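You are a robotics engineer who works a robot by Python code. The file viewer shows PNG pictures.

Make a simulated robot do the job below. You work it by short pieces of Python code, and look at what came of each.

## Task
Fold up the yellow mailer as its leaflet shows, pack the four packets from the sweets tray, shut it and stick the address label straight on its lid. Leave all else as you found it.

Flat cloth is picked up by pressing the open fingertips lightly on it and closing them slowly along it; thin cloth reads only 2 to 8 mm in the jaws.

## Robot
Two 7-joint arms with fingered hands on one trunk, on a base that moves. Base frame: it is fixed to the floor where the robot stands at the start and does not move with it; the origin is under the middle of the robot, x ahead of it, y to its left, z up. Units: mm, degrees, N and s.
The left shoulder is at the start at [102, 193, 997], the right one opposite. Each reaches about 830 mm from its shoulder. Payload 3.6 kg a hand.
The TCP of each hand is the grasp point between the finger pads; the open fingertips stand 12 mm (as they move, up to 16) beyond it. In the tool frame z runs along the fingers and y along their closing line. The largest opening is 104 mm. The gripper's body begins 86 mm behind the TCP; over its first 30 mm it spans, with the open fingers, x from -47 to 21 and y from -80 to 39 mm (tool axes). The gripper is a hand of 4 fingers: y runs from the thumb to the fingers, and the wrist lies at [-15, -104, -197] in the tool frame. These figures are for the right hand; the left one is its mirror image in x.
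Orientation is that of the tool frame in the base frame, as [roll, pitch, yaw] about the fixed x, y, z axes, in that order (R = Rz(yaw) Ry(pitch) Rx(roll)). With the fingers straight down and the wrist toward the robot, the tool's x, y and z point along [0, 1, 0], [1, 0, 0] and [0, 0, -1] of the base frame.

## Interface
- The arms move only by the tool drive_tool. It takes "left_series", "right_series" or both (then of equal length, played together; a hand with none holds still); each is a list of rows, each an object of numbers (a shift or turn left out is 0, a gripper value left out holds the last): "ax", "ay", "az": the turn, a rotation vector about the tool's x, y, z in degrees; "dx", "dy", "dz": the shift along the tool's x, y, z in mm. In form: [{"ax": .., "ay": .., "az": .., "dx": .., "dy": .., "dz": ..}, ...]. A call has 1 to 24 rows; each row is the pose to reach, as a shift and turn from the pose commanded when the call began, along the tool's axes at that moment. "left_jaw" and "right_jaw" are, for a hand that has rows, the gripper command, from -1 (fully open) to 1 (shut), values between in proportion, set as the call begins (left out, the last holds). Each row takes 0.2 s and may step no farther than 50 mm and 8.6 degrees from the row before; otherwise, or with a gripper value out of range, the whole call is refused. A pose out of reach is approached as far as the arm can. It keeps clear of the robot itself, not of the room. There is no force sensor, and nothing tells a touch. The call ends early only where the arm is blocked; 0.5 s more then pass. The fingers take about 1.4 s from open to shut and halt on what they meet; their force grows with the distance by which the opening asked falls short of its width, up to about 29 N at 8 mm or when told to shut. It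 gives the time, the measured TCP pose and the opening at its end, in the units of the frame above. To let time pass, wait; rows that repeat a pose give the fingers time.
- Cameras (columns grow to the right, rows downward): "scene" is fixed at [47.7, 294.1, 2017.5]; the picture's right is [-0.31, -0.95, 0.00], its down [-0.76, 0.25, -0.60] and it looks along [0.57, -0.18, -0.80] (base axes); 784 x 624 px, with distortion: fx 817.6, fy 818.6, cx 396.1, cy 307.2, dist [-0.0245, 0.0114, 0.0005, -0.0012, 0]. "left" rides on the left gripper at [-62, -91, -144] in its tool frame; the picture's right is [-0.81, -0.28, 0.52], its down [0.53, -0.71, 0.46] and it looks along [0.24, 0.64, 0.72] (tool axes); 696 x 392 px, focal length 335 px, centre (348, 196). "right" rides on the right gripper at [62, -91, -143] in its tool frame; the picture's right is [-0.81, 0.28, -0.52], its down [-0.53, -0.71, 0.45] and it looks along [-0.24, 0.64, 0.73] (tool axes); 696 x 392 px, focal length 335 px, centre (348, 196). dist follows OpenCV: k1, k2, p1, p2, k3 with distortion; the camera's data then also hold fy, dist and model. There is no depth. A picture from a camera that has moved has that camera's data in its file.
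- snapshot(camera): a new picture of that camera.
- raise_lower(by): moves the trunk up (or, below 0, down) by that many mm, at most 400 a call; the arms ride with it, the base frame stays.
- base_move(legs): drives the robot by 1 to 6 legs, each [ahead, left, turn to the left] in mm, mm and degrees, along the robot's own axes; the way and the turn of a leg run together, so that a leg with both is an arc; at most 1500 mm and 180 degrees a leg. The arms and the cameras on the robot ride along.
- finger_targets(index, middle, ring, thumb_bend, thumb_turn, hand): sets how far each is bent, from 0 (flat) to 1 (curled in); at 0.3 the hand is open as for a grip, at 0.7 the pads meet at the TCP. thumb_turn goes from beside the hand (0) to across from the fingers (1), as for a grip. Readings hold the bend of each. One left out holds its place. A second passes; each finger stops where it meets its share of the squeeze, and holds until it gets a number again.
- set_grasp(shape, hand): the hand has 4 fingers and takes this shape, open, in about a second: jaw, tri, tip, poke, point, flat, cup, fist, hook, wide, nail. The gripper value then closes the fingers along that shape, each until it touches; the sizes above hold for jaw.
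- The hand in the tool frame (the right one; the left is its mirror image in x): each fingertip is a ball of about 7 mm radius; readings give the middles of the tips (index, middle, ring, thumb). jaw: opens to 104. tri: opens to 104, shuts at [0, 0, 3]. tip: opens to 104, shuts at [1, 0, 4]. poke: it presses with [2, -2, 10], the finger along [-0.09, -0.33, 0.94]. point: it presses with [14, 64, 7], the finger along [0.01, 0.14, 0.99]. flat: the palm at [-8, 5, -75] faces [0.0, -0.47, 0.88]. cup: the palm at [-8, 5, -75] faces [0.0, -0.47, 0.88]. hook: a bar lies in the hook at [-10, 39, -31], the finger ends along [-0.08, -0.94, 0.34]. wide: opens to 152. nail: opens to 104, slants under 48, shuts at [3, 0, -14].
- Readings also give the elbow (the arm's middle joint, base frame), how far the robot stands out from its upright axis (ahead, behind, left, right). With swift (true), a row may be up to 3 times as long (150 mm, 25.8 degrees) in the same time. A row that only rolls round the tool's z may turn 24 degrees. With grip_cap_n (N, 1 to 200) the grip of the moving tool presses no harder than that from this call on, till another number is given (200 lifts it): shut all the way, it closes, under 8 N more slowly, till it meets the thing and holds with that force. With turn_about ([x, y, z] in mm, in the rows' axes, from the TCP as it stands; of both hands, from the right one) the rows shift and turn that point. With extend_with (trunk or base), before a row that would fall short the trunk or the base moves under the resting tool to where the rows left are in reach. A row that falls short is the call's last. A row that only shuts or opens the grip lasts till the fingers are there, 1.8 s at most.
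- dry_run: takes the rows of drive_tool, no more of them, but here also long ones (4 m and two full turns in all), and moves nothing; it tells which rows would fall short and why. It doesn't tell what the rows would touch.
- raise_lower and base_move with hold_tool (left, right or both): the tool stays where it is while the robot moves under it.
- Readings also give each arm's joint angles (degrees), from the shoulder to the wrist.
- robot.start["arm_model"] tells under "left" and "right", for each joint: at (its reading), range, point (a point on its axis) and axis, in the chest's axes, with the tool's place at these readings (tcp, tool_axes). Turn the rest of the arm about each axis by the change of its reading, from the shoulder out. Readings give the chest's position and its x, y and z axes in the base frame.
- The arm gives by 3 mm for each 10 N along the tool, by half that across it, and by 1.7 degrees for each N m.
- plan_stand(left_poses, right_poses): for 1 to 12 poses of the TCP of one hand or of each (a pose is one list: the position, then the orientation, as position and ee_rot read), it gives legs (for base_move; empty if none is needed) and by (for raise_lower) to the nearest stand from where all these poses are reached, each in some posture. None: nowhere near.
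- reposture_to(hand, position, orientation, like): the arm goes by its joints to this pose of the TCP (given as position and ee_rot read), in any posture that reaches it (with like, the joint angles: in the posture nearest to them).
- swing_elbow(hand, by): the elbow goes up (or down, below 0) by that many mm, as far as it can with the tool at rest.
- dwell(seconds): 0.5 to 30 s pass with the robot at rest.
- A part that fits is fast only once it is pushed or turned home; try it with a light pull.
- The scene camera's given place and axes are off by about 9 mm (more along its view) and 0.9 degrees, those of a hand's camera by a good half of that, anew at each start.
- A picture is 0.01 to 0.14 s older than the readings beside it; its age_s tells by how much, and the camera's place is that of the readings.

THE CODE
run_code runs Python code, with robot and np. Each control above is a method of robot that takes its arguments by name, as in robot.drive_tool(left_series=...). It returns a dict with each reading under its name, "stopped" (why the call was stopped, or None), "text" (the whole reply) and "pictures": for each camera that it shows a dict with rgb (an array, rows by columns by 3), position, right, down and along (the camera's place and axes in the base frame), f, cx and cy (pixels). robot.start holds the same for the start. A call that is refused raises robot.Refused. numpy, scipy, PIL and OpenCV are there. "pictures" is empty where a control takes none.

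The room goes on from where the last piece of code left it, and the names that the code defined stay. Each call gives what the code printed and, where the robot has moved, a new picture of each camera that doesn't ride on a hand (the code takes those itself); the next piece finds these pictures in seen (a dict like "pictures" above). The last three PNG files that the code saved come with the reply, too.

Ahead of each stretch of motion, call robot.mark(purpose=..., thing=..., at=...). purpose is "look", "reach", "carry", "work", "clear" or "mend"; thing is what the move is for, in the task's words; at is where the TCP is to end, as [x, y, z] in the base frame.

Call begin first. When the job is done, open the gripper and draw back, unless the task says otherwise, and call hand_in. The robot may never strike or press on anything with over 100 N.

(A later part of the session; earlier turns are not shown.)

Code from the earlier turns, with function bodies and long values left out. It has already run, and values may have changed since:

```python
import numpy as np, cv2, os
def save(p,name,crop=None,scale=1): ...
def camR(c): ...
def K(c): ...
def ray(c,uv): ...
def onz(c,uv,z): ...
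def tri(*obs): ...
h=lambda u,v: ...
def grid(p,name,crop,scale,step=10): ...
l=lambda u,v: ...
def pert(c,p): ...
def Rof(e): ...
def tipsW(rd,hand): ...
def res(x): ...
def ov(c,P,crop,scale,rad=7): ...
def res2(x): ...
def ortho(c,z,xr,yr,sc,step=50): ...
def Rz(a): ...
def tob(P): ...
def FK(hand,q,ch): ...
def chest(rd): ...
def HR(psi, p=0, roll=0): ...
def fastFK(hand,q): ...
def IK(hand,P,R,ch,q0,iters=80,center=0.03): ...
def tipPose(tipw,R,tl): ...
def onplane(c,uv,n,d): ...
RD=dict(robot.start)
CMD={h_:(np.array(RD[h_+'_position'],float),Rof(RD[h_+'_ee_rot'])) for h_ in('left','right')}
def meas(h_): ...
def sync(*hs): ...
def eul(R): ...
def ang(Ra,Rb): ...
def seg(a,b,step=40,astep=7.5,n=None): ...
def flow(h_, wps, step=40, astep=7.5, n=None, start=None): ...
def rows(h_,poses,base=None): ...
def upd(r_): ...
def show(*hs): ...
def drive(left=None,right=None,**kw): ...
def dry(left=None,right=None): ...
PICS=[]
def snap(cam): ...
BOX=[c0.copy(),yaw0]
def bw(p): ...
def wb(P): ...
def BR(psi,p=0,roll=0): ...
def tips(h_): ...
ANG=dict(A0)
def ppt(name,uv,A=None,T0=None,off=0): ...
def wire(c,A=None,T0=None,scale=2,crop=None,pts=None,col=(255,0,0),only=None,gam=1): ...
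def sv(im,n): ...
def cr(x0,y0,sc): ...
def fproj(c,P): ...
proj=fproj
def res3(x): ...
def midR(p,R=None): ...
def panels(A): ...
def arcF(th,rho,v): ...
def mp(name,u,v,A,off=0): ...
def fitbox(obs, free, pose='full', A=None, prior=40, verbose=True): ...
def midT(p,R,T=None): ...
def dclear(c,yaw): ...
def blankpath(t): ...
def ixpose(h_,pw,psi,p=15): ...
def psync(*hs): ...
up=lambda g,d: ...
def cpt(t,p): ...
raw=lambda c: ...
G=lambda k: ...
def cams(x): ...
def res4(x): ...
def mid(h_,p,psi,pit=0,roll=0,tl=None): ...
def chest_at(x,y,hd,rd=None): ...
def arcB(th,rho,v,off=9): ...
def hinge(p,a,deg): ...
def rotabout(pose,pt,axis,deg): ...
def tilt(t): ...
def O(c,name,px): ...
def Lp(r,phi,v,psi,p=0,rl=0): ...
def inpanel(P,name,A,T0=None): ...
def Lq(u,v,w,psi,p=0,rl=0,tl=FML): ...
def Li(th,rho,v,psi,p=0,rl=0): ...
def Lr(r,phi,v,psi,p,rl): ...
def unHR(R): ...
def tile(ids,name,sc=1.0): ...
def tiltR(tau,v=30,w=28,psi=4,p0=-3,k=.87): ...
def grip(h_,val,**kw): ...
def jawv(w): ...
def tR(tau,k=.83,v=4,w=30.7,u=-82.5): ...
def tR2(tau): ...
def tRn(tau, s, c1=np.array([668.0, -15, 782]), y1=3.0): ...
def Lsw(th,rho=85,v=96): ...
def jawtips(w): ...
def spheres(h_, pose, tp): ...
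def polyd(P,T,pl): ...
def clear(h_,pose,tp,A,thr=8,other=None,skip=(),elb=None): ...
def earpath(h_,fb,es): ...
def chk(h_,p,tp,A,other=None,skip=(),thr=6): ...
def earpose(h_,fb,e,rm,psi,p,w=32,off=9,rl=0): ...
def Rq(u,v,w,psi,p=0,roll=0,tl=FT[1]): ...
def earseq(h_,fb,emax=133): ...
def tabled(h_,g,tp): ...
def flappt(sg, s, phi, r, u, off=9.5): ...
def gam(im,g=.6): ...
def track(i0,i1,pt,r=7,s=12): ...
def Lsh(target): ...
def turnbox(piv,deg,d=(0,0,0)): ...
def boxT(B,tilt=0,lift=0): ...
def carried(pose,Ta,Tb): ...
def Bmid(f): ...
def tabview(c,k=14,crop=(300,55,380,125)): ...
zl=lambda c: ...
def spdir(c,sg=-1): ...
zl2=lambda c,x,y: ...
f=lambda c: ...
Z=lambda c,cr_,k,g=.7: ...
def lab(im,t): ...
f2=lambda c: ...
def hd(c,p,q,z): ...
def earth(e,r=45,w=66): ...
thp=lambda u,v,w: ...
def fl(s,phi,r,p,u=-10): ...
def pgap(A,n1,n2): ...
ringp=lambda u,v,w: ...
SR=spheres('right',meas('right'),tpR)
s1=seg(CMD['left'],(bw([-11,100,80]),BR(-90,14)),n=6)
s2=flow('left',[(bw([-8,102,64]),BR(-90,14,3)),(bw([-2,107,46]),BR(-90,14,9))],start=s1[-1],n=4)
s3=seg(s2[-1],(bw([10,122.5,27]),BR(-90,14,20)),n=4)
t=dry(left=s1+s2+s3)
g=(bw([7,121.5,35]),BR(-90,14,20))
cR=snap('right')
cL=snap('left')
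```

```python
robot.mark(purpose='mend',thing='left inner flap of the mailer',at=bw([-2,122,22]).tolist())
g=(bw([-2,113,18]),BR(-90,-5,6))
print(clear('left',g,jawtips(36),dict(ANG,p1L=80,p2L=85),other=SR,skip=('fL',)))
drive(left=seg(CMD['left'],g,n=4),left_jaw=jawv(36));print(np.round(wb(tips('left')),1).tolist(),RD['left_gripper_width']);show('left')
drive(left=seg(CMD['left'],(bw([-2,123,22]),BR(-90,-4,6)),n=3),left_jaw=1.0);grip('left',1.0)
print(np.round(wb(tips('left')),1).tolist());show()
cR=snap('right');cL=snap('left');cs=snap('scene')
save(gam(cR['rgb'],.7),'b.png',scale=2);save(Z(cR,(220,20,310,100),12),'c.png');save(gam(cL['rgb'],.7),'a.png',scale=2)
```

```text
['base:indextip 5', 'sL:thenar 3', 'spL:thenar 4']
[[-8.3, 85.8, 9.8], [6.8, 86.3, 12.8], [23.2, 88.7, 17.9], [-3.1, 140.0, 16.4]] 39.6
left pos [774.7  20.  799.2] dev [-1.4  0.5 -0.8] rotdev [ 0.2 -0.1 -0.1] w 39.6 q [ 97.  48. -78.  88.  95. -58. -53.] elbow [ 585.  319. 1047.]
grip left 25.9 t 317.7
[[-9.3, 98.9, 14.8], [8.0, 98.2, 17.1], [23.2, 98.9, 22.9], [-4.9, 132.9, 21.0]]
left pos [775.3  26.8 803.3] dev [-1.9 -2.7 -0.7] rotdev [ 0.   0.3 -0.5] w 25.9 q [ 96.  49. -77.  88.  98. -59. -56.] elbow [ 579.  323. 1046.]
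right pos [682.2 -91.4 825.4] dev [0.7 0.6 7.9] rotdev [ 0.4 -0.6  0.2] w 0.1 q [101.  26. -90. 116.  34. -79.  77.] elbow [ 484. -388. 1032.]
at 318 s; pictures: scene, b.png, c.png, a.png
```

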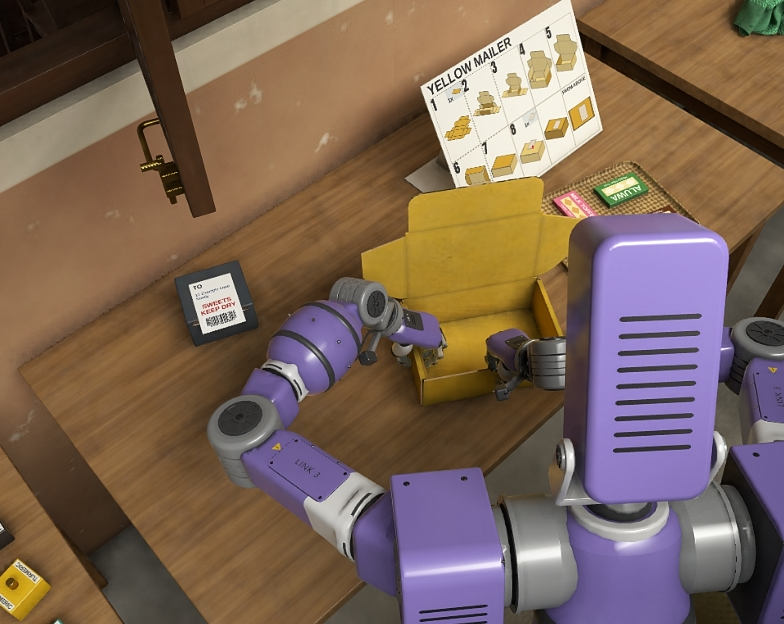

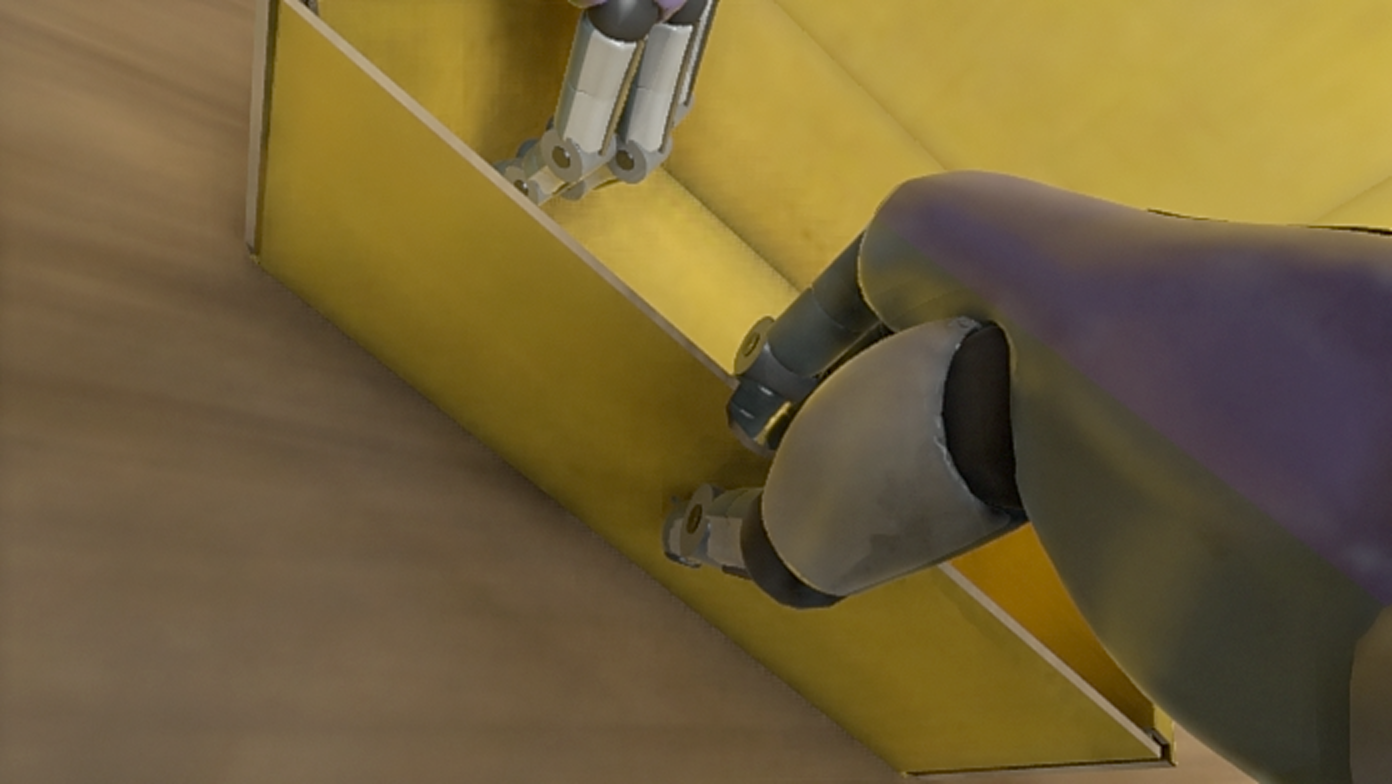

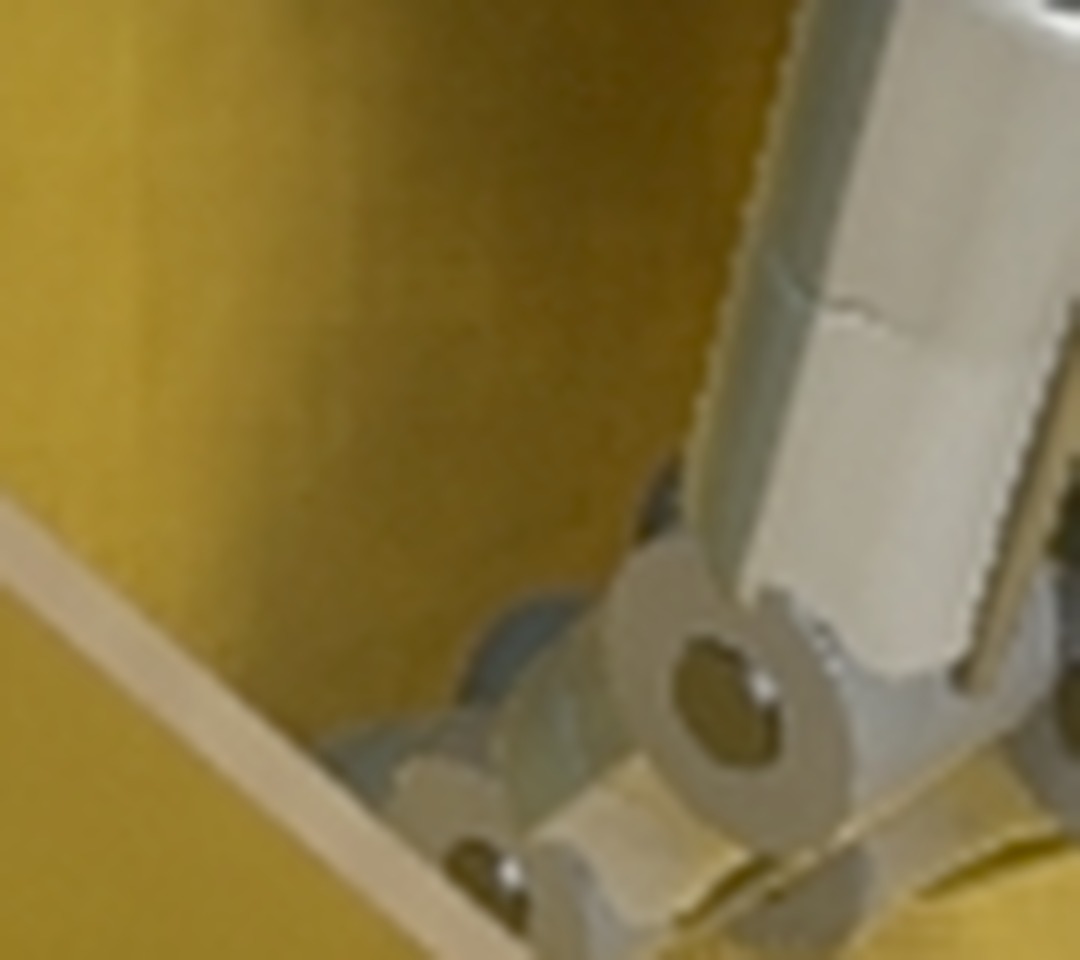

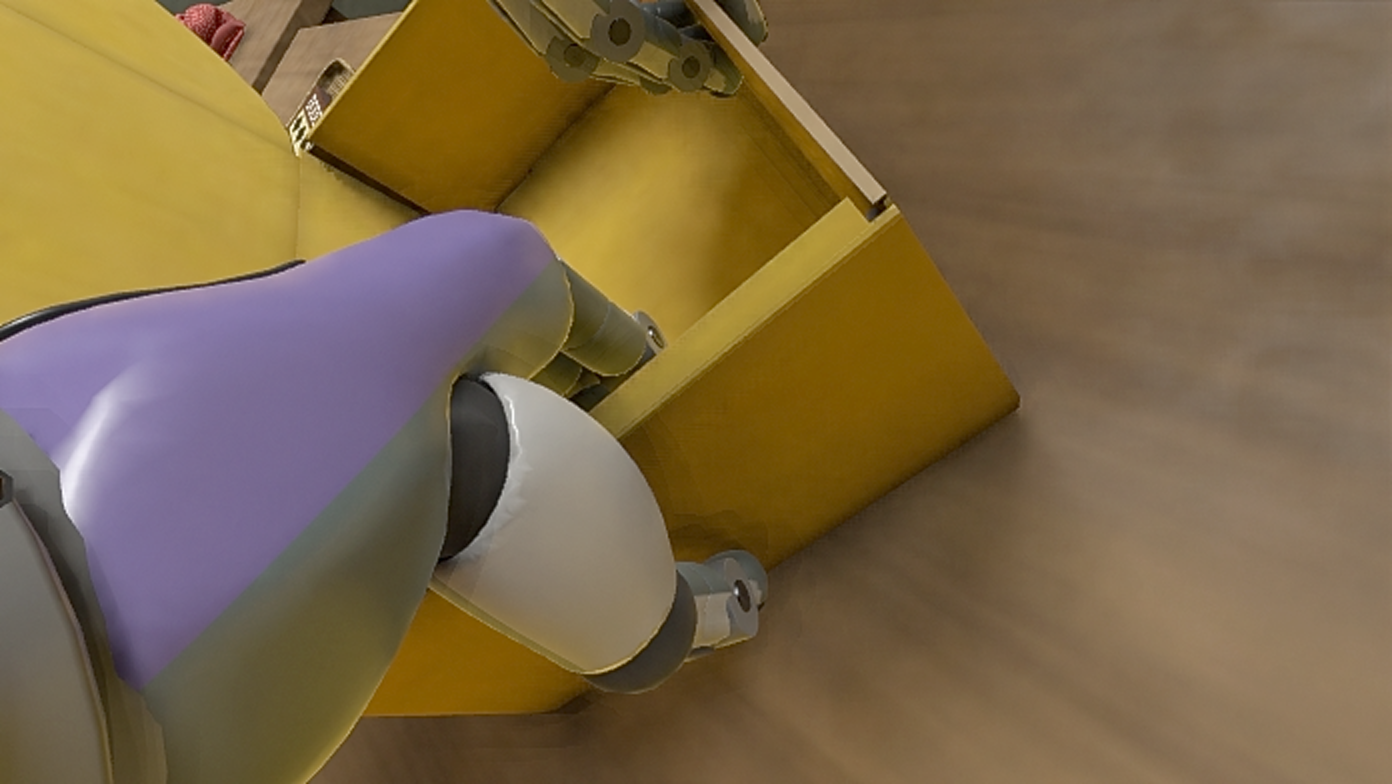

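```python
P0,R0=CMD['left'];piv=tips('left')[3]
ax=Rz(BOX[1])@np.array([-1.,0,0])
pl=[rotabout((P0,R0),piv,ax,d_) for d_ in(3,6,9)]
print(unHR(pl[-1][1]),wb(pl[-1][0]))
drive(left=pl,left_jaw=1.0);print(np.round(wb(tips('left')),1).tolist(),RD['left_gripper_width']);show()
cR=snap('right');cL=snap('left')
save(Z(cR,(220,20,340,110),9),'c.png');save(gam(cL['rgb'],.7),'a.png',scale=2)
```

```text
(np.float64(-96.8), np.float64(5.0), np.float64(6.0)) [ -2.  123.3  23.5]
[[-11.2, 113.3, 17.1], [9.2, 112.1, 19.3], [23.3, 111.9, 25.1], [-3.5, 131.5, 19.5]] 11.0
left pos [776.4  31.8 801.9] dev [-0.9  2.1 -3.6] rotdev [ 0.3  0.3 -0.1] w 11.0 q [ 91.  51. -72.  86. 107. -56. -66.] elbow [ 567.  336. 1033.]
right pos [682.  -92.5 825. ] dev [ 0.5 -0.5  7.5] rotdev [ 0.3 -0.4  0.1] w 0.1 q [101.  27. -90. 116.  34. -80.  77.] elbow [ 484. -388. 1032.]
at 320 s; pictures: scene, c.png, a.png
```

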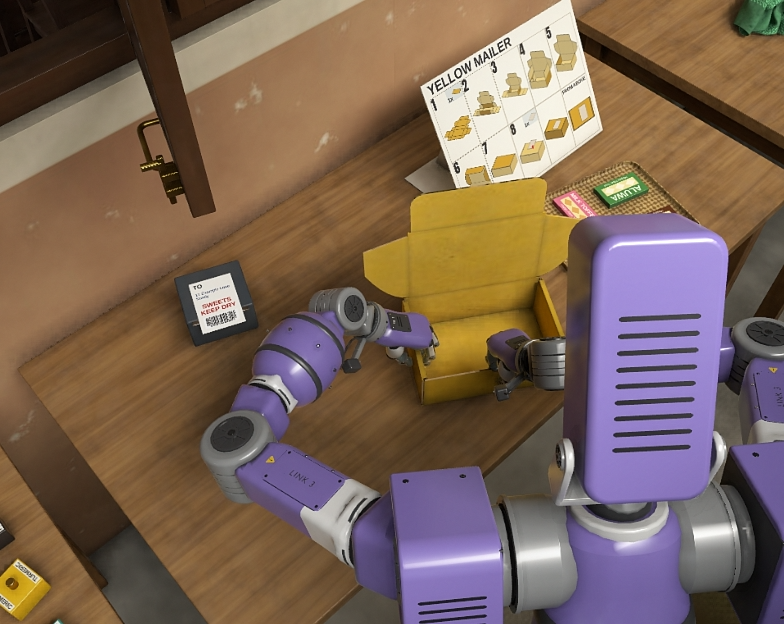

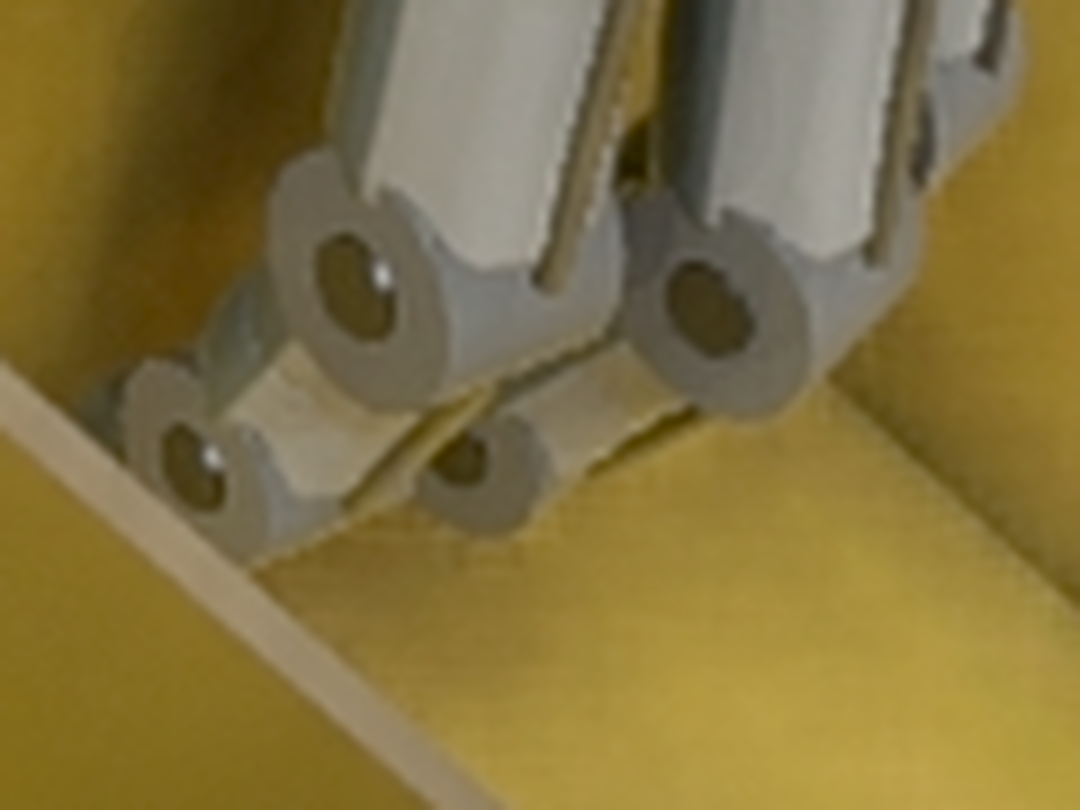

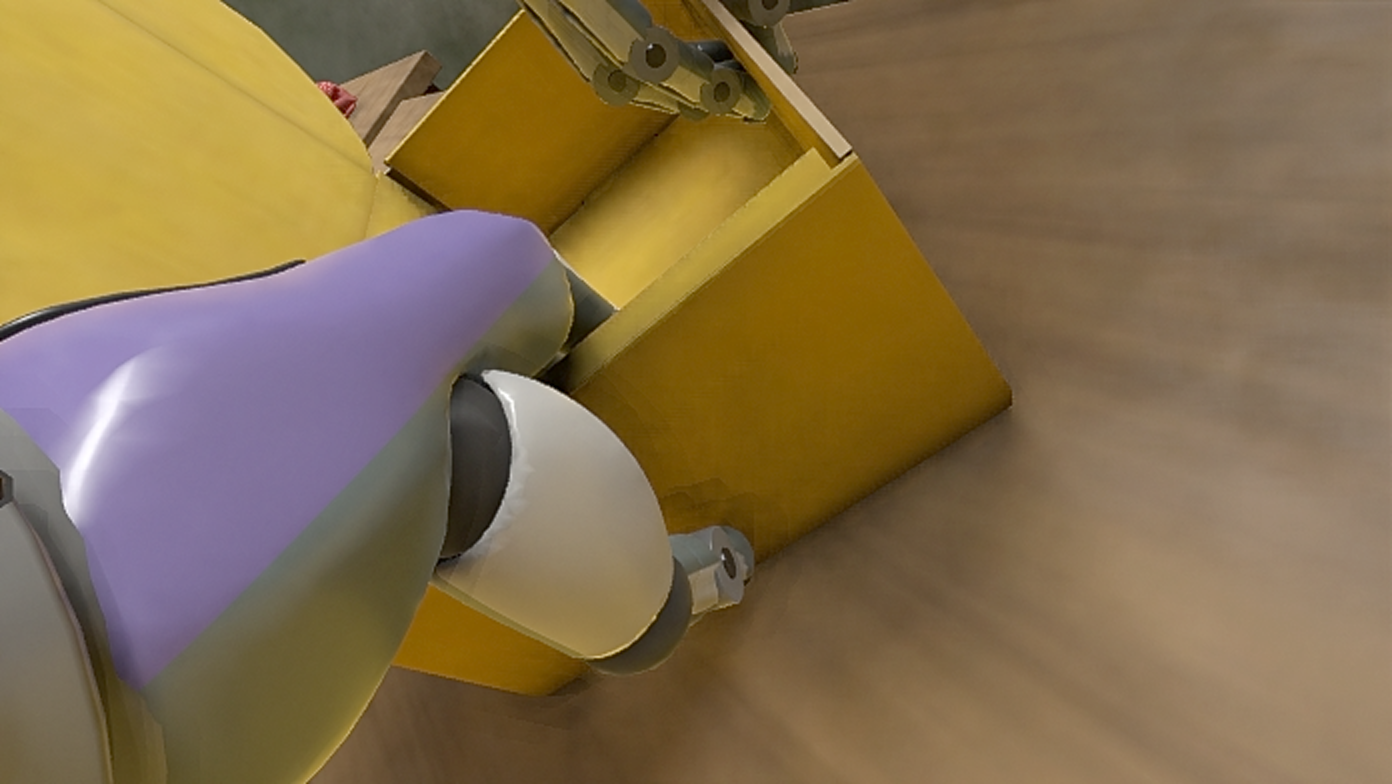

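```python
robot.mark(purpose='work',thing='left inner flap of the mailer: tabs into the slots',at=bw([10,124,15]).tolist())
pl=seg(CMD['left'],(bw([10,123.5,19]),BR(-90,14,20)),n=4);pl+=seg(pl[-1],(bw([10,123.5,4]),BR(-90,14,20)),n=3)
drive(left=pl,left_jaw=1.0,grip_cap_n=9);print(np.round(wb(tips('left')),1).tolist(),RD['left_gripper_width']);show()
cR=snap('right');cL=snap('left')
save(Z(cR,(220,20,340,110),9),'c.png');save(gam(cL['rgb'],.7),'a.png',scale=2)
```

```text
[[3.2, 107.4, 13.8], [19.0, 107.4, 18.7], [32.9, 106.9, 27.9], [7.9, 128.4, 12.6]] 13.1
left pos [786.5  26.2 797.6] dev [-2.7 -2.3 11.6] rotdev [-0.   0.5 -0.6] w 13.1 q [ 80.  56. -64.  91. 111. -40. -80.] elbow [ 536.  361. 1013.]
right pos [683.4 -93.3 823.5] dev [ 1.9 -1.3  6. ] rotdev [ 0.4 -0.8 -0.1] w 0.1 q [100.  27. -90. 116.  33. -79.  77.] elbow [ 484. -388. 1032.]
at 322 s; pictures: scene, c.png, a.png
```

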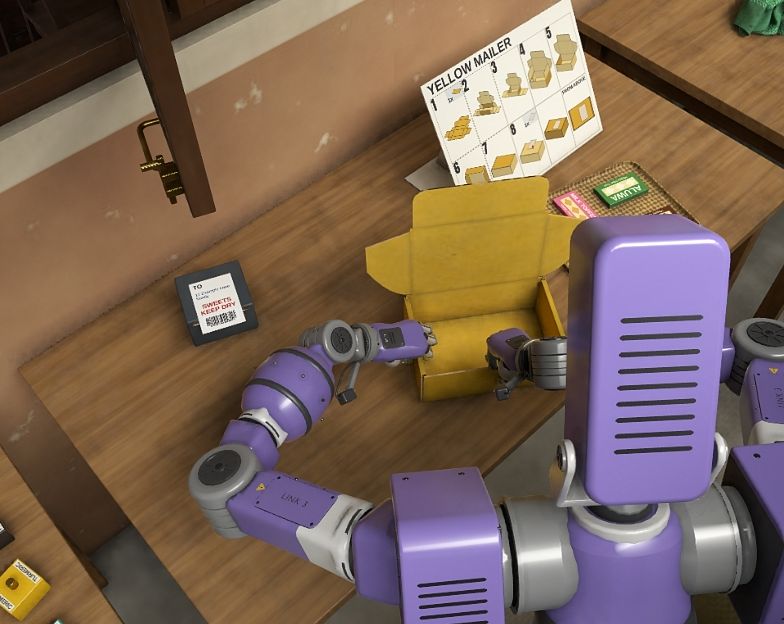

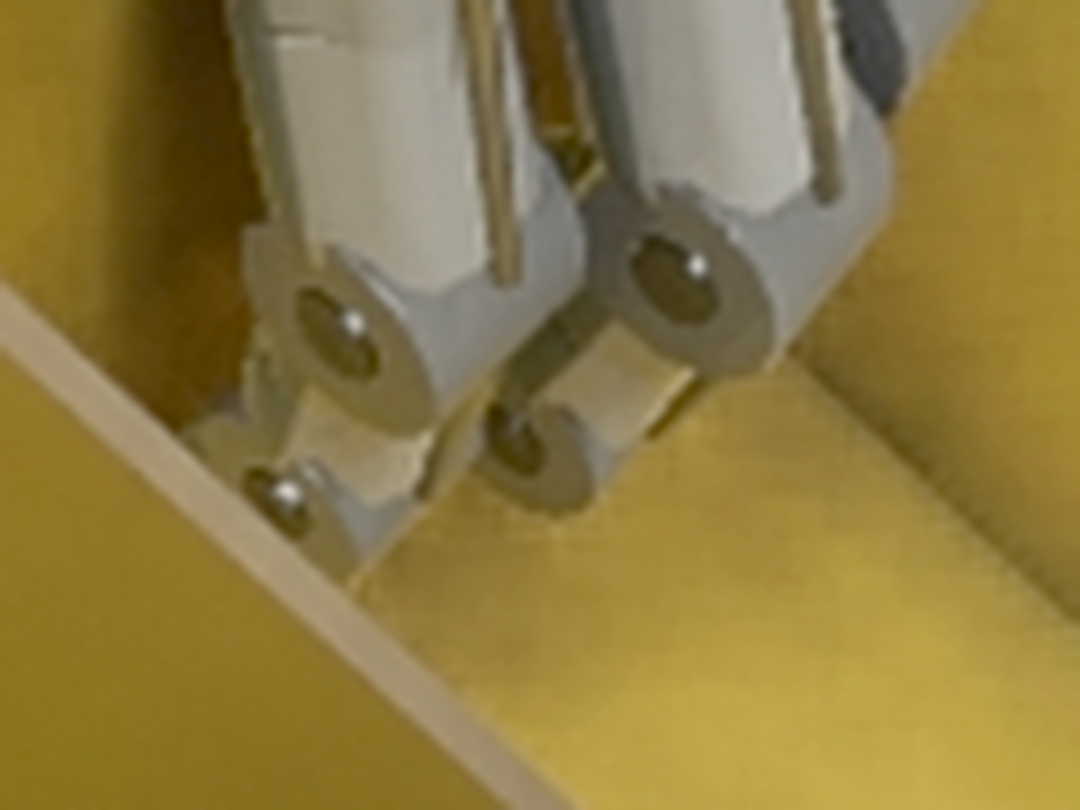

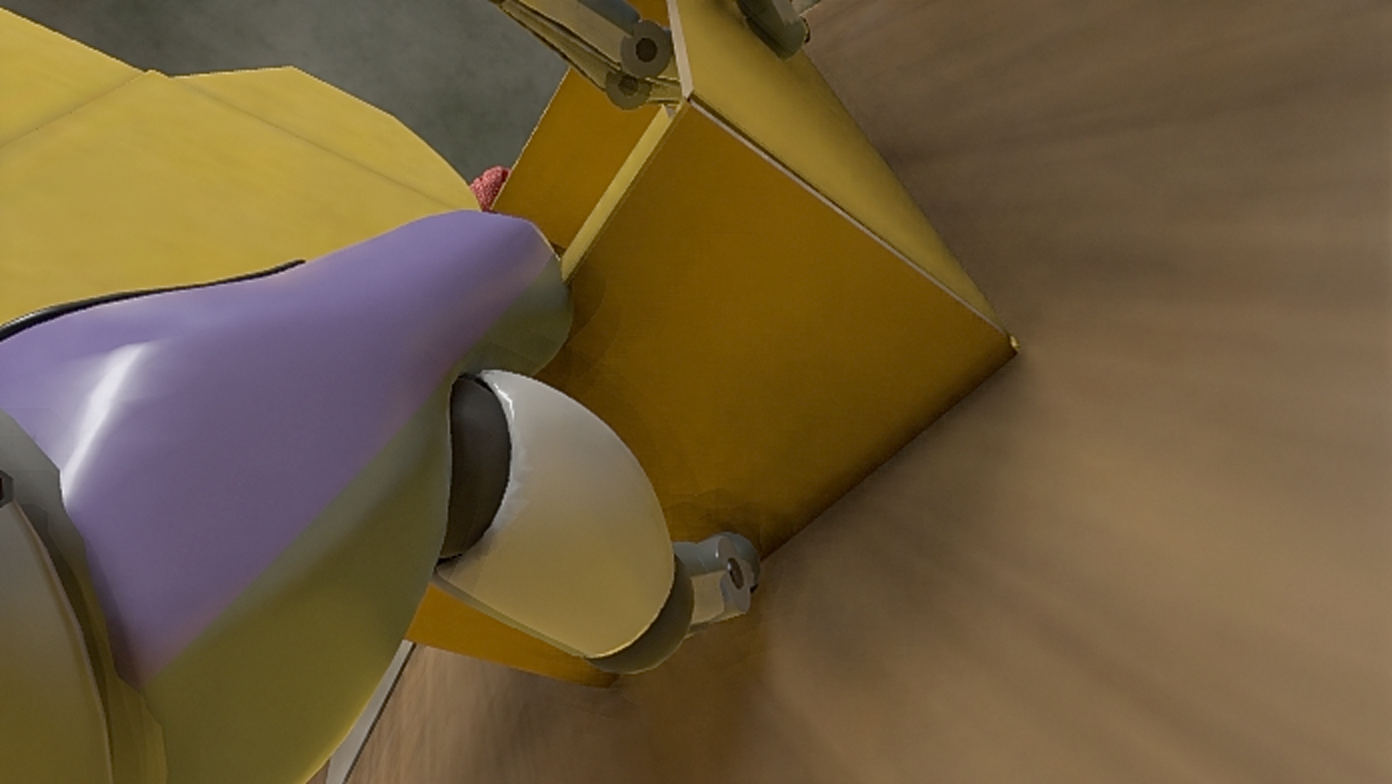

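```python
robot.mark(purpose='clear',thing='front wall of the mailer',at=bw([-70,-75,140]).tolist())
P0,R0=meas('right')[0],CMD['right'][1]
drive(right=[(P0,R0)],right_jaw=jawv(40),grip_cap_n=200);grip('right',jawv(40))
pr=flow('right',[(P0+[0,0,60],R0),(bw([-72,-40,128]),R0),(bw([-66,-78,140]),R0)],step=30)
drive(right=pr);show()
cR=snap('right');cs=snap('scene')
save(wire(cR,gam=.7,only=['slotLF','slotLB','F']),'a.png')
x_,y_=proj(cR,bw([-42.6,116,0]))[0].astype(int);save(tabview(cR,k=10,crop=(x_-50,y_-60,x_+60,y_+35)),'b.png')
```

```text
grip right 40.0 t 323.8
left pos [786.9  27.4 796.7] dev [-2.3 -1.1 10.7] rotdev [-0.3  0.6 -0.3] w 13.4 q [ 80.  56. -66.  91. 113. -39. -81.] elbow [ 537.  365. 1016.]
right pos [ 690.1 -163.   924.5] dev [ 0.1 -0.4  2.5] rotdev [ 0.3 -0.1  0.3] w 40.0 q [110.  38. -81. 121.  51. -80.  66.] elbow [ 458. -440. 1092.]
at 325 s; pictures: scene, a.png, b.png
```

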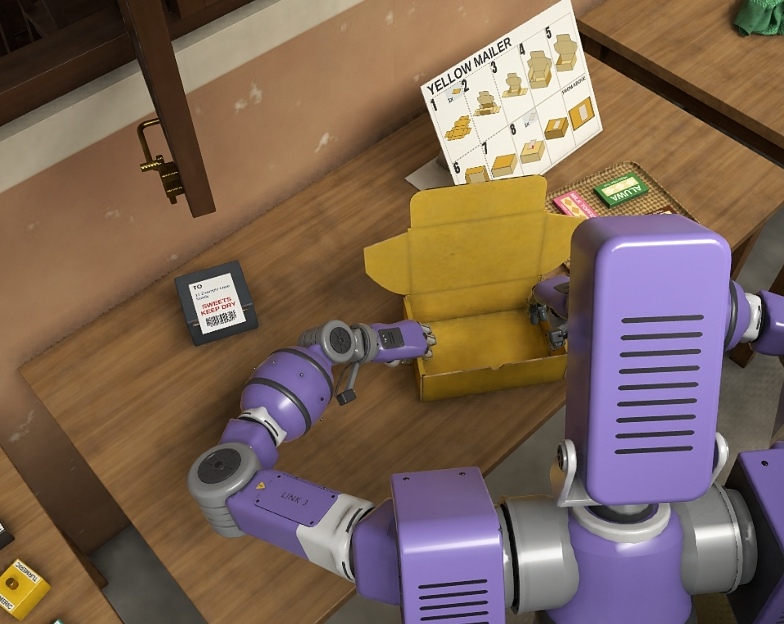

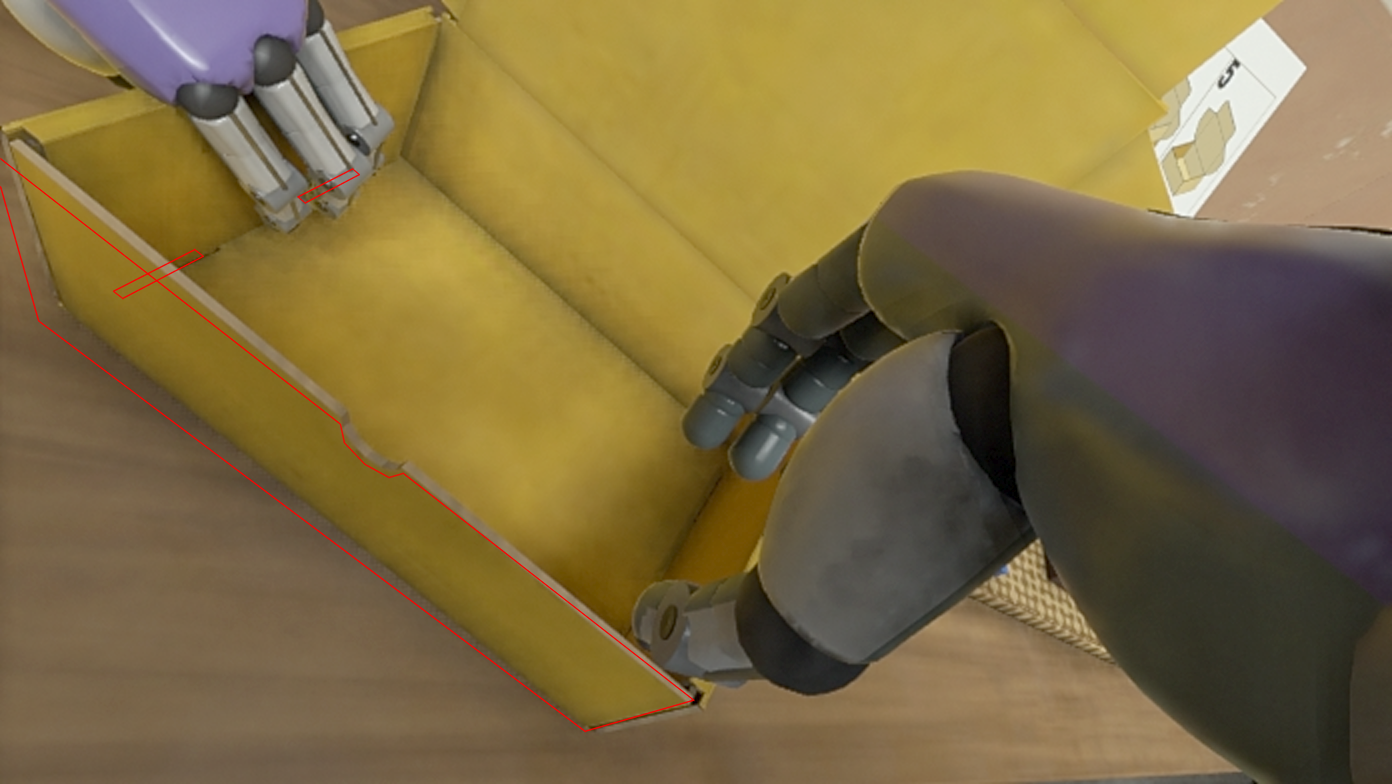

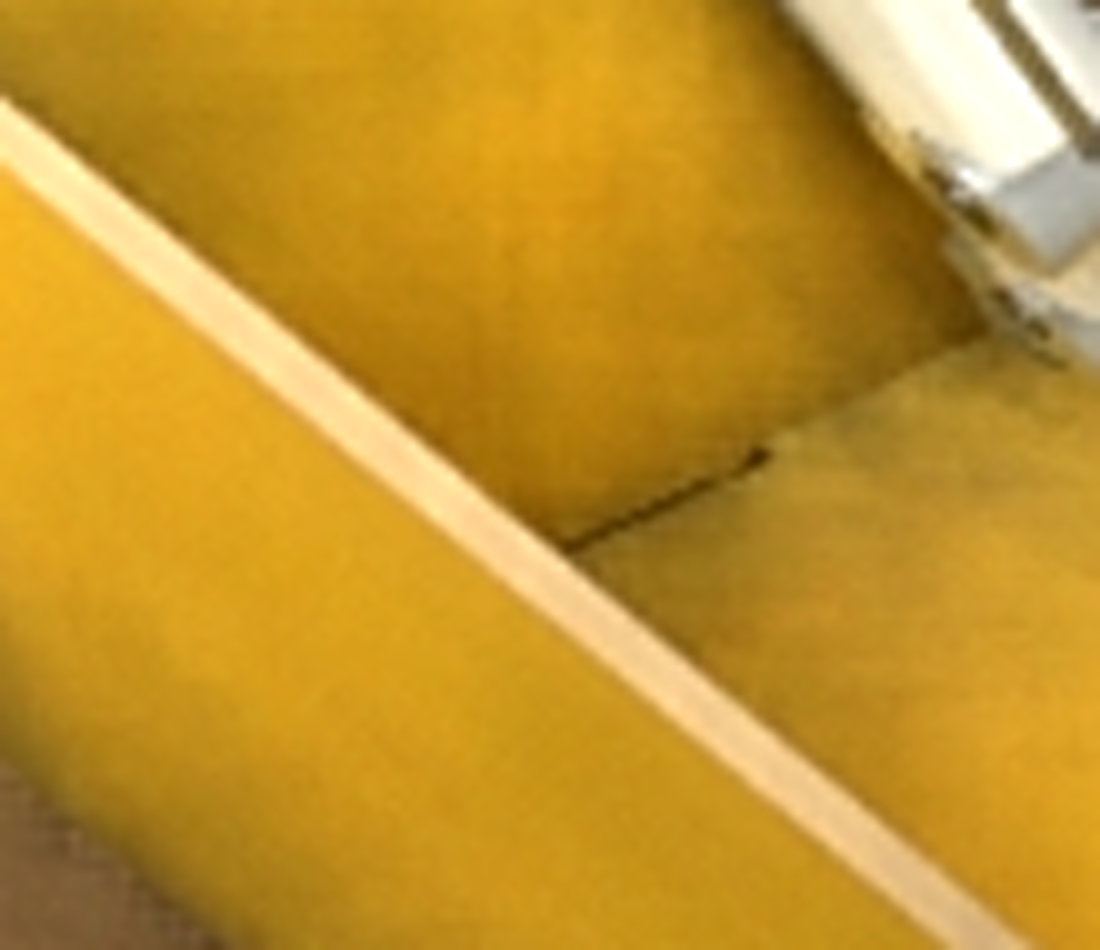

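```python
robot.mark(purpose='clear',thing='left side wall of the mailer',at=bw([0,130,125]).tolist())
grip('left',jawv(34),grip_cap_n=200)
P0,R0=CMD['left']
pl=[(P0+[0,0,d_],R0) for d_ in(5,10,16,26)]
drive(left=pl);cR=snap('right');print(np.round(wb(tips('left')),1).tolist())
save(tabview(cR,k=7,crop=(x_-50,y_-100,x_+130,y_+35)),'b.png')
```

```text
grip left 34.9 t 327.0
[[2.1, 99.0, 29.2], [18.9, 100.3, 35.3], [32.3, 101.1, 44.4], [8.0, 147.0, 20.8]]
at 329 s; pictures: scene, b.png
```

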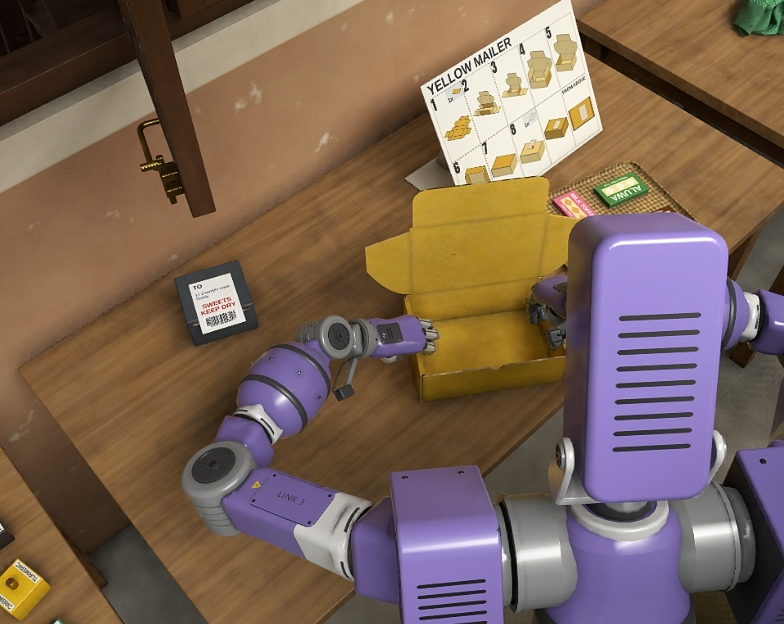

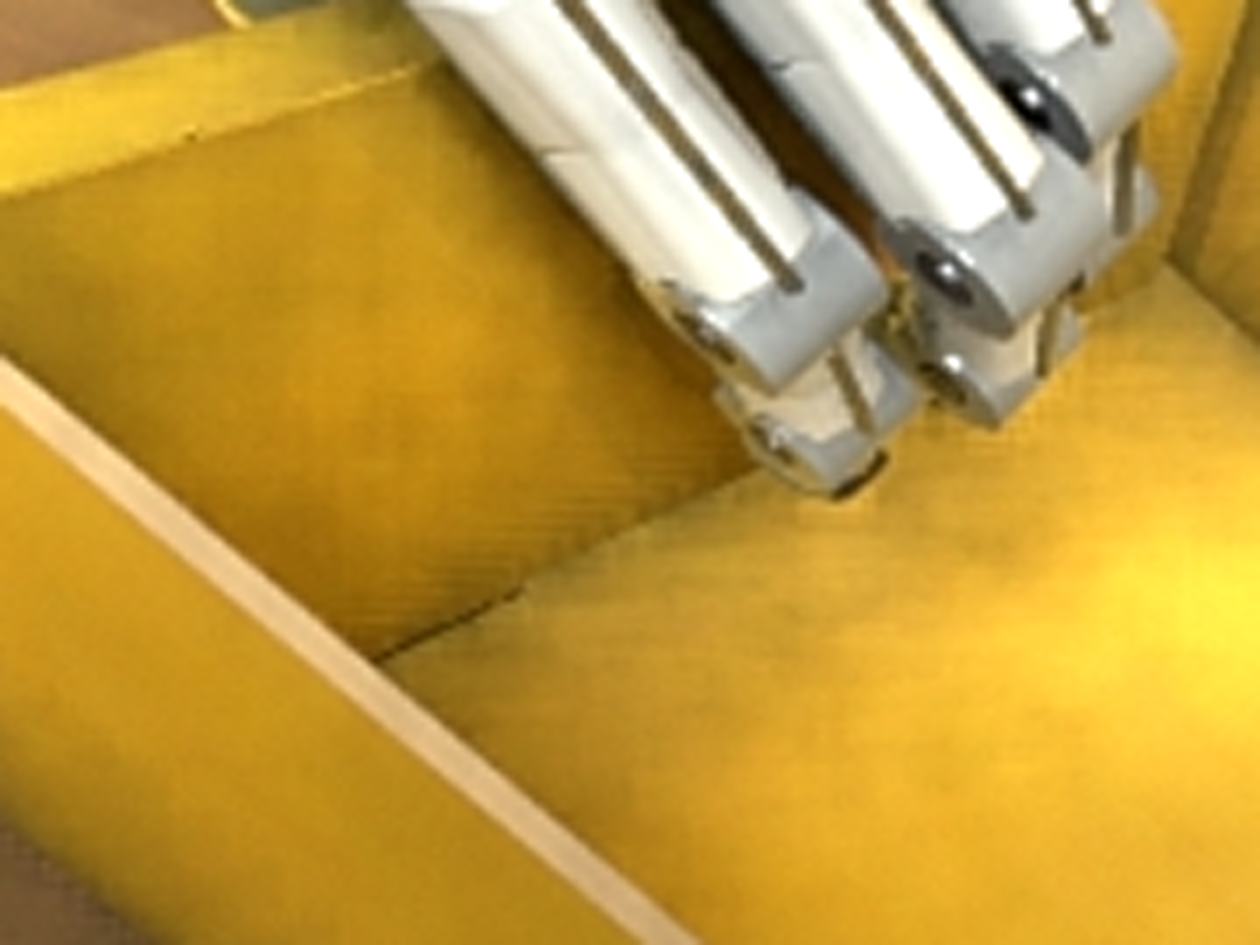

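```python
ANG.update({'p1L':80,'p2L':100,'eFL':90,'F':91,'B':90,'lid':-7})
cs=snap('scene')
save(Z(cs,(280,130,590,460),3,1),'c.png');save(gam(cR['rgb'],.7),'a.png',scale=2)
print(RD['stands out'],RD['robot x, y, heading'],RD['chest position'],RD['chest axes'],RD['trunk travel left (down, up)'])
nn=np.array([.9086,.4175]);tt=np.array([-.4175,.9086]);ab=lambda p:np.round([np.array(p)[:2]@nn-496.9,np.array(p)[:2]@tt]);wab=lambda a_,b_,z_=0:np.r_[nn*(a_+496.9)+tt*b_,z_]
for n_,px_,z_ in(('right leg?',(745,365),0),('leaflet L',(455,190),782),('leaflet R',(603,130),782),('stand',(406,178),782),('table2',(578,30),780),('table2b',(784,165),780),('corner R',(784,200),780)): X=onz(cs,px_,z_);print(n_,np.round(X),ab(X))
```

```text
[589.0, 269.0, 514.0, 429.0] [208.8, -11.7, -12.8] [269.2, -25.2, 1143.5] [[0.8384, -0.1924, -0.5099], [0.2236, 0.9747, 0.0], [0.497, -0.114, 0.8602]] [-366.0, 170.0]
right leg? [  937. -1052.    -0.] [  -84. -1347.]
leaflet L [1155. -191.  782.] [ 473. -656.]
leaflet R [1224. -566.  782.] [  379. -1025.]
stand [1220. -106.  782.] [ 567. -605.]
table2 [1576. -676.  780.] [  653. -1272.]
table2b [1006. -887.  780.] [   47. -1226.]
corner R [ 917. -827.  780.] [   -9. -1135.]
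at 329 s; pictures: c.png, a.png
```

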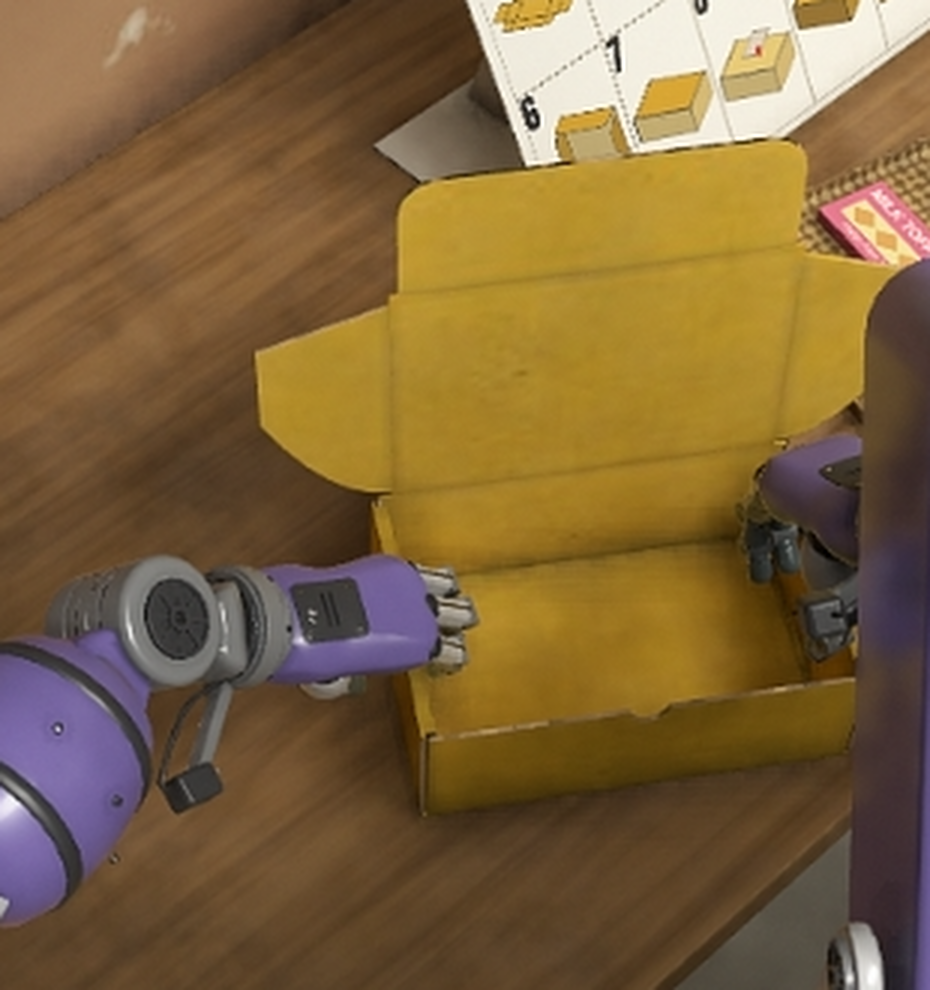

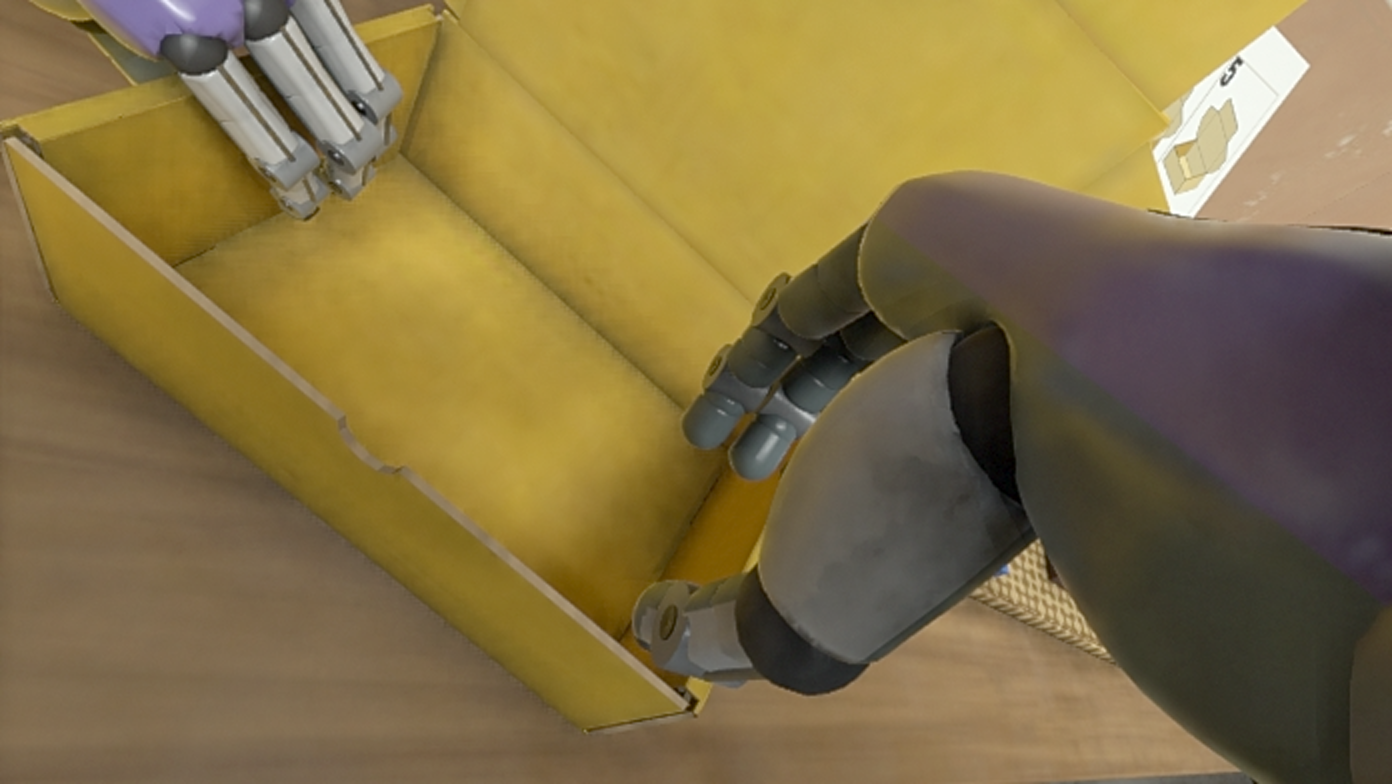

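```python
m=cr(280,130,3)
obs=[(cs,'F',(-162,122),m(430,738)),(cs,'base',(-81.3,122),m(426,812)),(cs,'base',(-81.3,-124),m(851,751)),(cs,'lid',(315.5,114.5),m(389,296)),(cs,'wL',(283.5,186),m(255,353)),(cs,'B',(162.5,-122),m(779,442)),
(cR,'base',(-81.3,122),h(58,302)),(cR,'base',(-81.3,-124),h(584,731)),(cR,'F',(-162,122),h(10,142)),(cR,'F',(-162,-122),h(690,708)),(cR,'B',(162.5,122),h(443,14)),(cR,'lid',(315.5,-114.5),h(1168,121))]
a,T0,yw=fitbox(obs,['B','lid','wL','F'],pose='flat')
BOX[0]=np.array([T0[0][0],T0[0][1],782.]);BOX[1]=float(yw);print(wb(meas('left')[0]),ab(BOX[0]))
TGT=[wab(200,-345,782),24.7];ST=wab(-290,-330);print(TGT,ST)
def chest_at(S,hd_):
    cp,cR_=chest(RD);x0,y0,h0=RD['robot x, y, heading'];Q=Rz(hd_-h0);return (np.r_[S[:2],0]+Q@(cp-[x0,y0,0]),Q@cR_)
CH=chest_at(ST,24.7)
for n_,P_ in(('blue',(885,-382,800)),('pink',(1010,-400,800)),('green',(1040,-510,800)),('brown',(930,-532,800)),('boxR',TGT[0]+Rz(24.7)@[0,-60,20]),('boxL',TGT[0]+Rz(24.7)@[0,60,20])):
    print(n_,[(psi,round(IK('right',P_,HR(psi),CH,[90,20,-70,80,50,-70,20])[1],1)) for psi in(-20,25,70,115)])
```

```text
pos [767.8 -96.7 781.9] roll,pitch [-0.1 -0. ] yaw -8.78 {'B': (89.1, 1.0), 'lid': (-5.4, 1.7), 'wL': (-1.8, 2.3), 'F': (91.2, 0.5)}
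res [0.5 0.9 0.5 0.6 0.9 3.6 2.4 1.5 3.3 0.8 3.  2.6]
[ -0.9 126.9  29.1] [ 160. -408.]
[array([777.2, -22.5, 782. ]), 24.7] [ 325.8 -213.5    0. ]
blue [(-20, np.float64(0.0)), (25, np.float64(0.0)), (70, np.float64(0.0)), (115, np.float64(0.0))]
pink [(-20, np.float64(0.0)), (25, np.float64(0.0)), (70, np.float64(0.0)), (115, np.float64(15.2))]
green [(-20, np.float64(0.0)), (25, np.float64(0.0)), (70, np.float64(11.7)), (115, np.float64(57.7))]
brown [(-20, np.float64(0.0)), (25, np.float64(0.0)), (70, np.float64(0.0)), (115, np.float64(0.0))]
boxR [(-20, np.float64(0.0)), (25, np.float64(0.0)), (70, np.float64(0.0)), (115, np.float64(0.0))]
boxL [(-20, np.float64(0.0)), (25, np.float64(0.0)), (70, np.float64(0.0)), (115, np.float64(0.0))]
at 329 s; pictures: none, as the robot has not moved
```

```python
sc=[i for i,c in enumerate(PICS) if c.get('cam')=='scene'];print(sc[:8])
save(Z(PICS[sc[0]],(480,130,760,350),4,1),'a.png')
```

```text
[2, 5, 7, 10, 13, 16, 20, 21]
at 329 s; pictures: a.png
```

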